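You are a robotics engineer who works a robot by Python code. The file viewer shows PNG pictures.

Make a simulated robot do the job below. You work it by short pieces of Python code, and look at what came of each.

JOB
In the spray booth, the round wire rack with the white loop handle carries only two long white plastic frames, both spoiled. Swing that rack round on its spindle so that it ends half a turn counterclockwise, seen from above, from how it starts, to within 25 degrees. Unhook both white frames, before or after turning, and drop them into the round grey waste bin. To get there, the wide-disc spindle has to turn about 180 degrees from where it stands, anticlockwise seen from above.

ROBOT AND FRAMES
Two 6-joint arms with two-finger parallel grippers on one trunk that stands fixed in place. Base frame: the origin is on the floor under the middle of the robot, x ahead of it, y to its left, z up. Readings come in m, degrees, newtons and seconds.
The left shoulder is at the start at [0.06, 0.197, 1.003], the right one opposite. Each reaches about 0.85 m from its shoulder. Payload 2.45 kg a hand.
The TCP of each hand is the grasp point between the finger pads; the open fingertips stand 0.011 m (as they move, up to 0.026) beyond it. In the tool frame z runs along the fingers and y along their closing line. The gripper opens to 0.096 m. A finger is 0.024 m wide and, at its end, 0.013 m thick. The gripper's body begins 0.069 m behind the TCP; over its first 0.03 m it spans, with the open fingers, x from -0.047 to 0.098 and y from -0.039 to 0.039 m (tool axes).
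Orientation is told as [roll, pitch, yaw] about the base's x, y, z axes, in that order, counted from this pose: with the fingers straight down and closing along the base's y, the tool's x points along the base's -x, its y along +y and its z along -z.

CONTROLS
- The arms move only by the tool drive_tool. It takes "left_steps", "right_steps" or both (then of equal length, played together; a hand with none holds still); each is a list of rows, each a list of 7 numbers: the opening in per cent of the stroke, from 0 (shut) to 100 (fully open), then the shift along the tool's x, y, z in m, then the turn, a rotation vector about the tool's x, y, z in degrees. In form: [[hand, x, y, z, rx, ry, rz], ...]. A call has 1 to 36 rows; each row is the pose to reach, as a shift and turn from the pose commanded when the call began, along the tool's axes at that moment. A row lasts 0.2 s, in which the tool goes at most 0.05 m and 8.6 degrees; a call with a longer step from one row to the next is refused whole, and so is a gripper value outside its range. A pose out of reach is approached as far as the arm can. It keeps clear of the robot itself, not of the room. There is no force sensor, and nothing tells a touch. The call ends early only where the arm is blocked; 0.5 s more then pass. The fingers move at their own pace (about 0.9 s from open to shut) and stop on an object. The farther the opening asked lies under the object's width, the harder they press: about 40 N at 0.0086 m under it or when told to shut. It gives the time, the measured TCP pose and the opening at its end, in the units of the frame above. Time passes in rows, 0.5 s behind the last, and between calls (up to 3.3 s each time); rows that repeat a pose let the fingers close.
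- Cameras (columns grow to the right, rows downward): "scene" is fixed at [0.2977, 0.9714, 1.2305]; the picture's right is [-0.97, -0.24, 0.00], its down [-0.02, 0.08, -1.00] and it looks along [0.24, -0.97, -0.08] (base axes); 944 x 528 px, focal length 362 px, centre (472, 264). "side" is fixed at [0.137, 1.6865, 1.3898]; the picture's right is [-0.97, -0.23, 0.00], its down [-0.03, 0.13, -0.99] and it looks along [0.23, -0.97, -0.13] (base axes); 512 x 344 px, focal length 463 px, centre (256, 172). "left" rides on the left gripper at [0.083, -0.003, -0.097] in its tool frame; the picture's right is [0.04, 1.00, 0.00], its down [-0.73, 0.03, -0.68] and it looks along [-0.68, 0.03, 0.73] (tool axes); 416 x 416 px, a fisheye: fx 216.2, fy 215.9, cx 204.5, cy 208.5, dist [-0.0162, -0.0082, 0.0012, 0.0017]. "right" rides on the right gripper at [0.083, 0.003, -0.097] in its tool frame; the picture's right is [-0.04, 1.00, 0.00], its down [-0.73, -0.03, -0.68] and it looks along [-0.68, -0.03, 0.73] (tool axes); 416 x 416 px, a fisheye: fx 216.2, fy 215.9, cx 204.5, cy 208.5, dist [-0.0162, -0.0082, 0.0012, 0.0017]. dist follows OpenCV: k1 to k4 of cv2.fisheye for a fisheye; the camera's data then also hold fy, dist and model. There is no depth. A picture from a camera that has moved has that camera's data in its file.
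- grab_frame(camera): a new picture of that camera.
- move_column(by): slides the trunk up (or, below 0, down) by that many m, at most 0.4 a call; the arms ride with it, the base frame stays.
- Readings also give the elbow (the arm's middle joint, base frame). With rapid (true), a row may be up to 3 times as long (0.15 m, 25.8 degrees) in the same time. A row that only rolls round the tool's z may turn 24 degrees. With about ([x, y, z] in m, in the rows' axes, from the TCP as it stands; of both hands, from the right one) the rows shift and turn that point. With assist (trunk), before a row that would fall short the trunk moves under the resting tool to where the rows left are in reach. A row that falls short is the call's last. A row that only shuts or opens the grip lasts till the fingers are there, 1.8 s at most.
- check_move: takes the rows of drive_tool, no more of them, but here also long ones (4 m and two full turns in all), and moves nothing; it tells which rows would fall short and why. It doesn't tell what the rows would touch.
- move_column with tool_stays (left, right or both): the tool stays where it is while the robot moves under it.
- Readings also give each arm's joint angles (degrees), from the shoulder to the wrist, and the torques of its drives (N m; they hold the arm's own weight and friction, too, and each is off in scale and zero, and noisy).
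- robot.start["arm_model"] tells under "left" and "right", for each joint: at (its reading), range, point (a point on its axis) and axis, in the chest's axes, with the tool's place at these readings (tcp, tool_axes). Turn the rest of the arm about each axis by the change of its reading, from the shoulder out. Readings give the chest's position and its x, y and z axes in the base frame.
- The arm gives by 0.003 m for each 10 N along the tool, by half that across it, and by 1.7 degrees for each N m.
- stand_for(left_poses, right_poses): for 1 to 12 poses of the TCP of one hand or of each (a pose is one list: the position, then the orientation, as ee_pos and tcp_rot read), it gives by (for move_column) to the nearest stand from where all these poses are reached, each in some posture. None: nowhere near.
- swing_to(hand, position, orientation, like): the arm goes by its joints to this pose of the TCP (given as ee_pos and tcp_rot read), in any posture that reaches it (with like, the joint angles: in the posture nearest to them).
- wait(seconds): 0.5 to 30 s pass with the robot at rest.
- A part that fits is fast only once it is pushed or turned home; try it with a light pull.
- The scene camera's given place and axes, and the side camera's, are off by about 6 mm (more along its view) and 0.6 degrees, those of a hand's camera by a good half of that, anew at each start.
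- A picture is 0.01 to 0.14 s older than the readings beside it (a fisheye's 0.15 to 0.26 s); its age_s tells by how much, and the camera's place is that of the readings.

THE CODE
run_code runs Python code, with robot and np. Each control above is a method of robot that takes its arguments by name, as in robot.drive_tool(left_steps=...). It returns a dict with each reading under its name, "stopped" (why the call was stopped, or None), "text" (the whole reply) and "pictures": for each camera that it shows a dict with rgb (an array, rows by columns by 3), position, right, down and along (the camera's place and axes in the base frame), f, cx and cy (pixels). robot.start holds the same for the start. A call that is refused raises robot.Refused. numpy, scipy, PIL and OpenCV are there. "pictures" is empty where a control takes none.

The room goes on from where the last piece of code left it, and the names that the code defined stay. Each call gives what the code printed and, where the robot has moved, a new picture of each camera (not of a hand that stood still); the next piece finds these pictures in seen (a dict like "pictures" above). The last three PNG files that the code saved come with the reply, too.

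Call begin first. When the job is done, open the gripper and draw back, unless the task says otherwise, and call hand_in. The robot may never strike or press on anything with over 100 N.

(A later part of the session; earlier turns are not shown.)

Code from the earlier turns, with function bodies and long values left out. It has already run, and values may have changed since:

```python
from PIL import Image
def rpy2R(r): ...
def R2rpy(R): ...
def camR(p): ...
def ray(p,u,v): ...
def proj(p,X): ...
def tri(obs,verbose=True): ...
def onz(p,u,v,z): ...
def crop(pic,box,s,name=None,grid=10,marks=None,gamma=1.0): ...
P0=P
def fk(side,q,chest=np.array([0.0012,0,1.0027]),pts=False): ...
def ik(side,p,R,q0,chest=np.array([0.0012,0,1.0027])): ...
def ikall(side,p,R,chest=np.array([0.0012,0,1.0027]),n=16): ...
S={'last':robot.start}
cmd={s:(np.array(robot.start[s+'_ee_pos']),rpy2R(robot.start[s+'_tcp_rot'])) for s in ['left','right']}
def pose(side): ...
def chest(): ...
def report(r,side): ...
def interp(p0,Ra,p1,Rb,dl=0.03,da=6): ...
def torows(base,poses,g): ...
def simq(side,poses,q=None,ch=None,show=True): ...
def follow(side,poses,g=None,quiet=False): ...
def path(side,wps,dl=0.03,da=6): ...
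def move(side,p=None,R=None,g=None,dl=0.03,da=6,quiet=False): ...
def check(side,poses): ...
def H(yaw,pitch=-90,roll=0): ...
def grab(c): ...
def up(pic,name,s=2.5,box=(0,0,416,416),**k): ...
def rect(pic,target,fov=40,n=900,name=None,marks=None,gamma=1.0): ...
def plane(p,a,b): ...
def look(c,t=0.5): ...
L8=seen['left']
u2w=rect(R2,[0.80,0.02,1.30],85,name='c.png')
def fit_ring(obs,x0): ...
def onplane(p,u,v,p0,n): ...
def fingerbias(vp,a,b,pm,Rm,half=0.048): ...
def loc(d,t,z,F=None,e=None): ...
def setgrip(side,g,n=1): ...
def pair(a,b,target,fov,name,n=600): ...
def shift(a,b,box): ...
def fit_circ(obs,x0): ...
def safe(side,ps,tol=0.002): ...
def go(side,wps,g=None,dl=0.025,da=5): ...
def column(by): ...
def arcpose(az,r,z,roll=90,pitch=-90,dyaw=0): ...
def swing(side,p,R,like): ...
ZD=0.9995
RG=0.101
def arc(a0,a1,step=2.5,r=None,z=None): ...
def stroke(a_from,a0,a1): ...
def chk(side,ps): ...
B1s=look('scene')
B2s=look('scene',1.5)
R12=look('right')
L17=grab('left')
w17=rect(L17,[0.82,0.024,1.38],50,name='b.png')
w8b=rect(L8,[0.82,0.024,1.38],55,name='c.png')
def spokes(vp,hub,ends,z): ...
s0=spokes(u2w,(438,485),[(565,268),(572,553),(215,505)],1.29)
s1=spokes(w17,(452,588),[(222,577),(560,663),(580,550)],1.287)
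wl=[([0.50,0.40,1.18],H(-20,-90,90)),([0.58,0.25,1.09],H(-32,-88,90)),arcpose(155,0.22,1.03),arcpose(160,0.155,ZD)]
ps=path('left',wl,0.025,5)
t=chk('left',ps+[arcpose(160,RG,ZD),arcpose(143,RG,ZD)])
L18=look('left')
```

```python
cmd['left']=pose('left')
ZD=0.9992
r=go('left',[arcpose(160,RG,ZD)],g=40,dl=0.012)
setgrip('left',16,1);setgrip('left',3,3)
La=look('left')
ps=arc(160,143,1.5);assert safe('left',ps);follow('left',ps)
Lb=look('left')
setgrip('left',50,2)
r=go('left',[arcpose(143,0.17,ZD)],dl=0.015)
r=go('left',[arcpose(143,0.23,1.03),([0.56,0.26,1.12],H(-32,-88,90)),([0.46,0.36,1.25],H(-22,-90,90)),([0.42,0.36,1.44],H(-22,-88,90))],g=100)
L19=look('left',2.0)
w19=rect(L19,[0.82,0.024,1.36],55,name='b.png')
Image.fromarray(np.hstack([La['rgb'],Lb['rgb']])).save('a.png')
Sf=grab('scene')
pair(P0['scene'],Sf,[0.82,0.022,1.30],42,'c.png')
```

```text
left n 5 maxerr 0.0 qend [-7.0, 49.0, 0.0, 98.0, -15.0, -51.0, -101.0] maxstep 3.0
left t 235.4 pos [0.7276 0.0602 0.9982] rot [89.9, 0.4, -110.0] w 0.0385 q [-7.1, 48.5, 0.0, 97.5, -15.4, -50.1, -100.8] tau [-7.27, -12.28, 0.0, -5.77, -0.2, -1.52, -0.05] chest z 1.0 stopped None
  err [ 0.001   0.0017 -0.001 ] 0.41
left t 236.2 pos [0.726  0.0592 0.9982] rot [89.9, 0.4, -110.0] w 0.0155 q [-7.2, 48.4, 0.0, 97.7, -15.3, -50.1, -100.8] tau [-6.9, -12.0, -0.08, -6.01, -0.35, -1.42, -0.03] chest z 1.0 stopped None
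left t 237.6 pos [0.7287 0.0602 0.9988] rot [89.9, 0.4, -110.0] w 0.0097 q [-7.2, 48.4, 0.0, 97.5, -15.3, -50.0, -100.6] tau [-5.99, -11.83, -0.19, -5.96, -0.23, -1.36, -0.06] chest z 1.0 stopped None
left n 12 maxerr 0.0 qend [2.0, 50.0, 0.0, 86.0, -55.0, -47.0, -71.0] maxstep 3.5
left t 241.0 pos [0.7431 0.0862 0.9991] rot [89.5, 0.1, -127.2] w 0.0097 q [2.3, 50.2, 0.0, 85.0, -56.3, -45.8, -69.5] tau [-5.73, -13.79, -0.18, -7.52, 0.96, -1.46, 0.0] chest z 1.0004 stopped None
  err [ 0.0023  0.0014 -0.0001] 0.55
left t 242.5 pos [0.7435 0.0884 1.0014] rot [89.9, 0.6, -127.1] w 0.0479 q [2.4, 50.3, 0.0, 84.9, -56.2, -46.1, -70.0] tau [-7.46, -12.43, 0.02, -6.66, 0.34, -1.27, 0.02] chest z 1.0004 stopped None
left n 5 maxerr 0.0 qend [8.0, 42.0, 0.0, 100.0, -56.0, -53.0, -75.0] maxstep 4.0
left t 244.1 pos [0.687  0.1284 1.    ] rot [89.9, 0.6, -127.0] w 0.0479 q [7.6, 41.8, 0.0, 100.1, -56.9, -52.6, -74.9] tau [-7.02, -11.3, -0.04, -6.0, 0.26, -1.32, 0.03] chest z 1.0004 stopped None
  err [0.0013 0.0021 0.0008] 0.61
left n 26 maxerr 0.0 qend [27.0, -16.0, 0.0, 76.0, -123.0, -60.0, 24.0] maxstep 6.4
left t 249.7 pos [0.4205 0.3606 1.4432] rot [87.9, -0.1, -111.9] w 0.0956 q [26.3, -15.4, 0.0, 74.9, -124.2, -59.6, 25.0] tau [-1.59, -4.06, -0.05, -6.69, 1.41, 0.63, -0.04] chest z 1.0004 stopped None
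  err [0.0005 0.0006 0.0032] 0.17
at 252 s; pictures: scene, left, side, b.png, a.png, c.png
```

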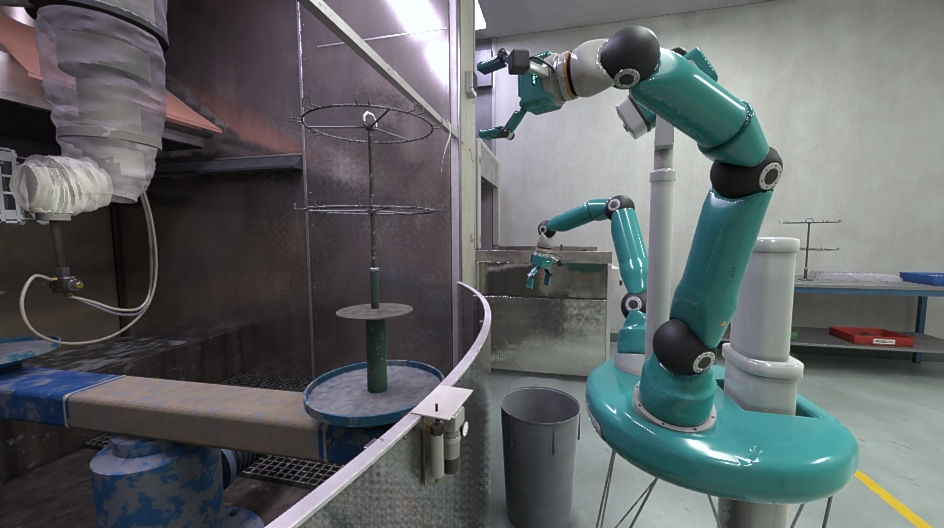

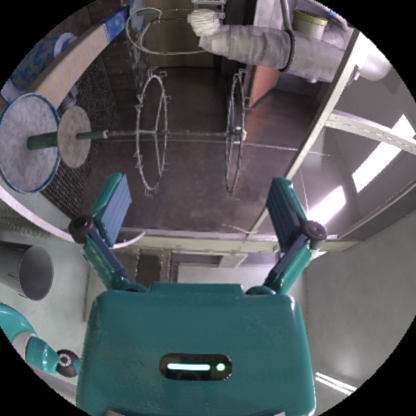

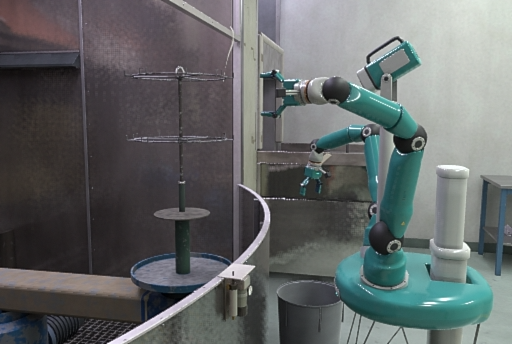

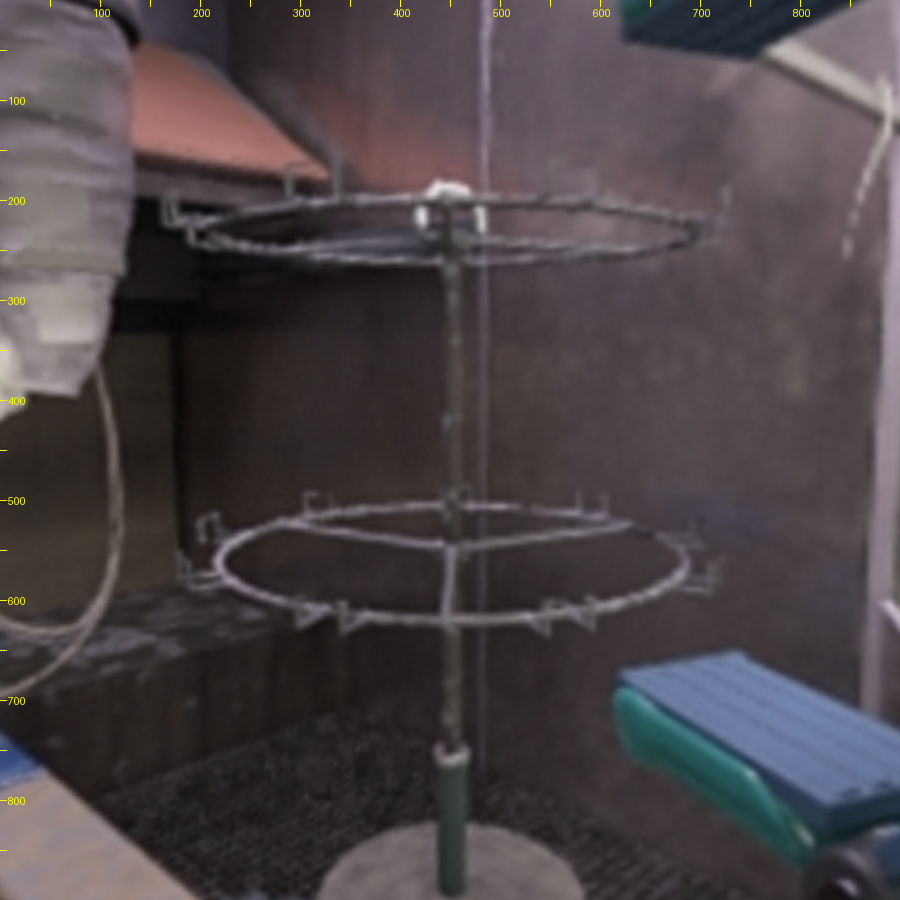

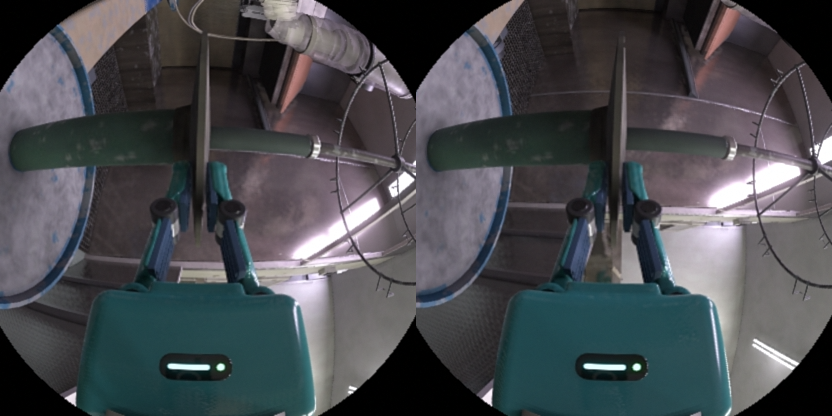

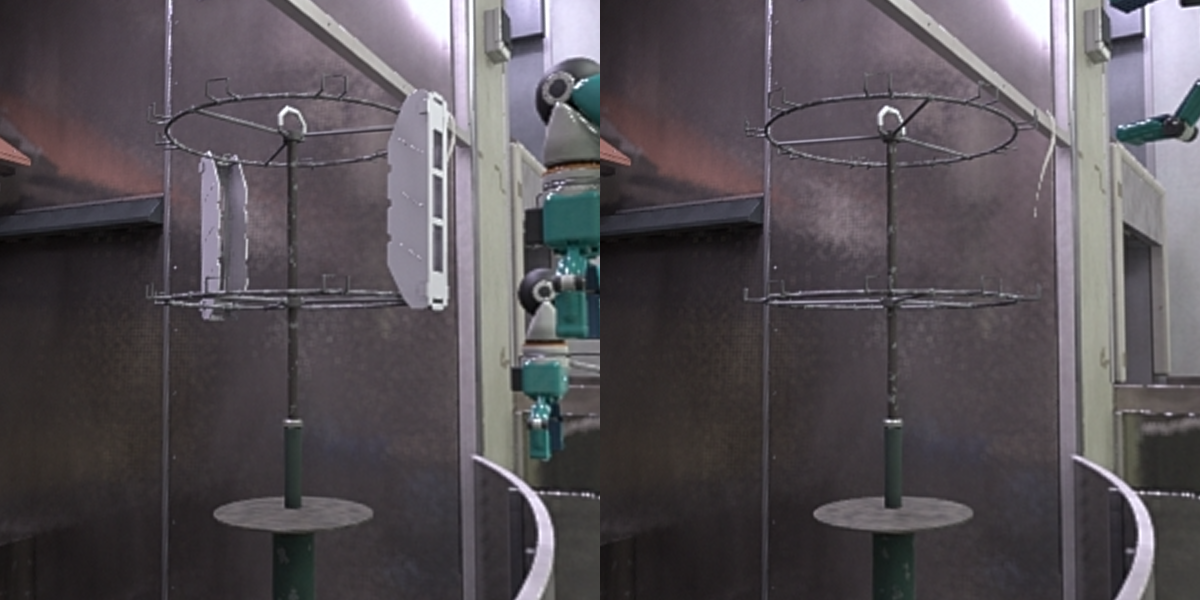

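```python
s2=spokes(w19,(452,547),[(285,522),(446,621),(628,524)],1.287)
print('turn',120+(s2-s0)%120)
Sg=look('scene',6)
print('rest',shift(Sf,Sg,(295,95,440,145)))
print('loop vs start',shift(P0['scene'],Sg,(360,108,382,128)))
print('bin vs start',shift(P0['scene'],Sg,(497,384,584,470)))
print(S['last']['left_width'],S['last']['right_width'])
pair(P0['scene'],Sg,[0.6,-0.1,0.8],50,'a.png')
```

```text
[0.815 0.027 1.287] [ 13.4 134.3 254.2] [13.4 14.3 14.2]
turn 180.4849832957497
rest (array([0.01, 0.  ], dtype=float32), 1.0)
loop vs start (array([-0.37,  0.01], dtype=float32), 0.898)
bin vs start (array([-1.88, -0.67], dtype=float32), 0.992)
0.0956 0.0954
at 258 s; pictures: scene, side, a.png
```

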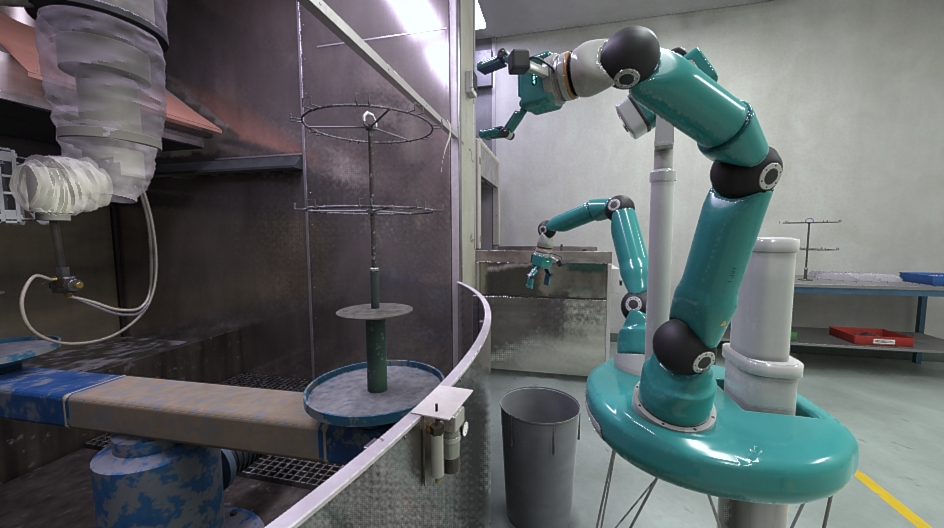

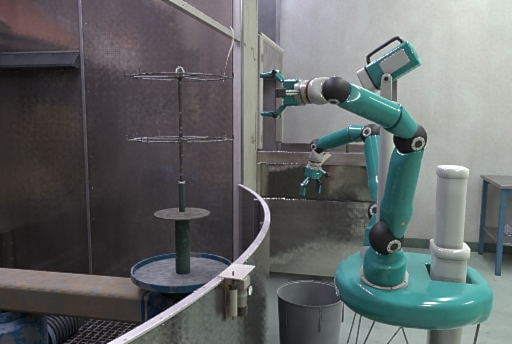

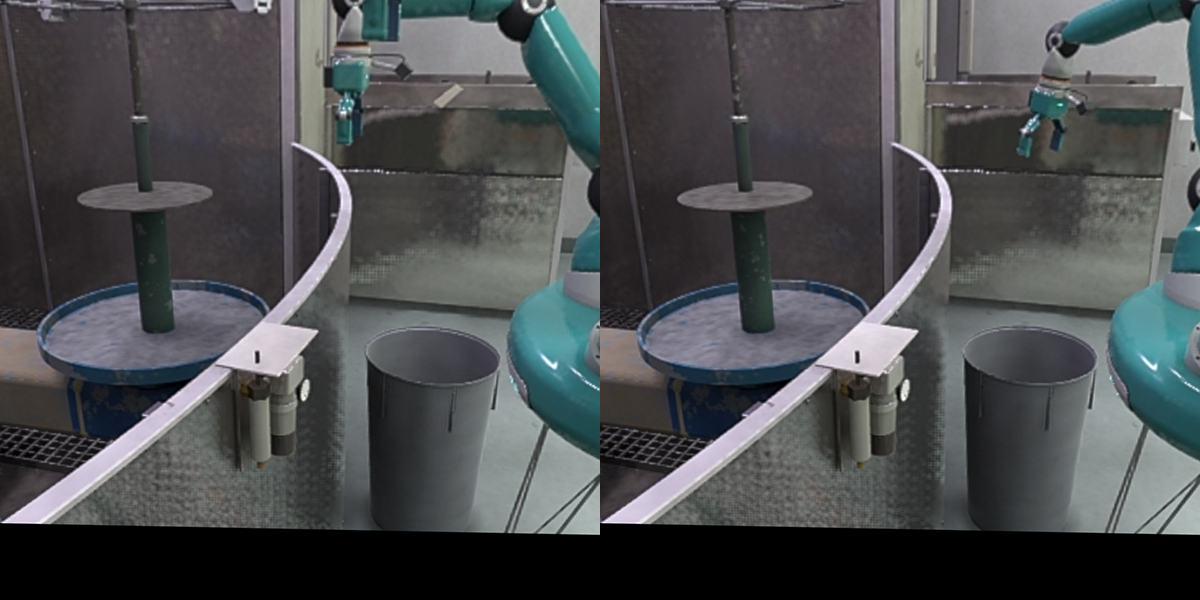

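Request:
hand_in()

```text
Handed in.
```

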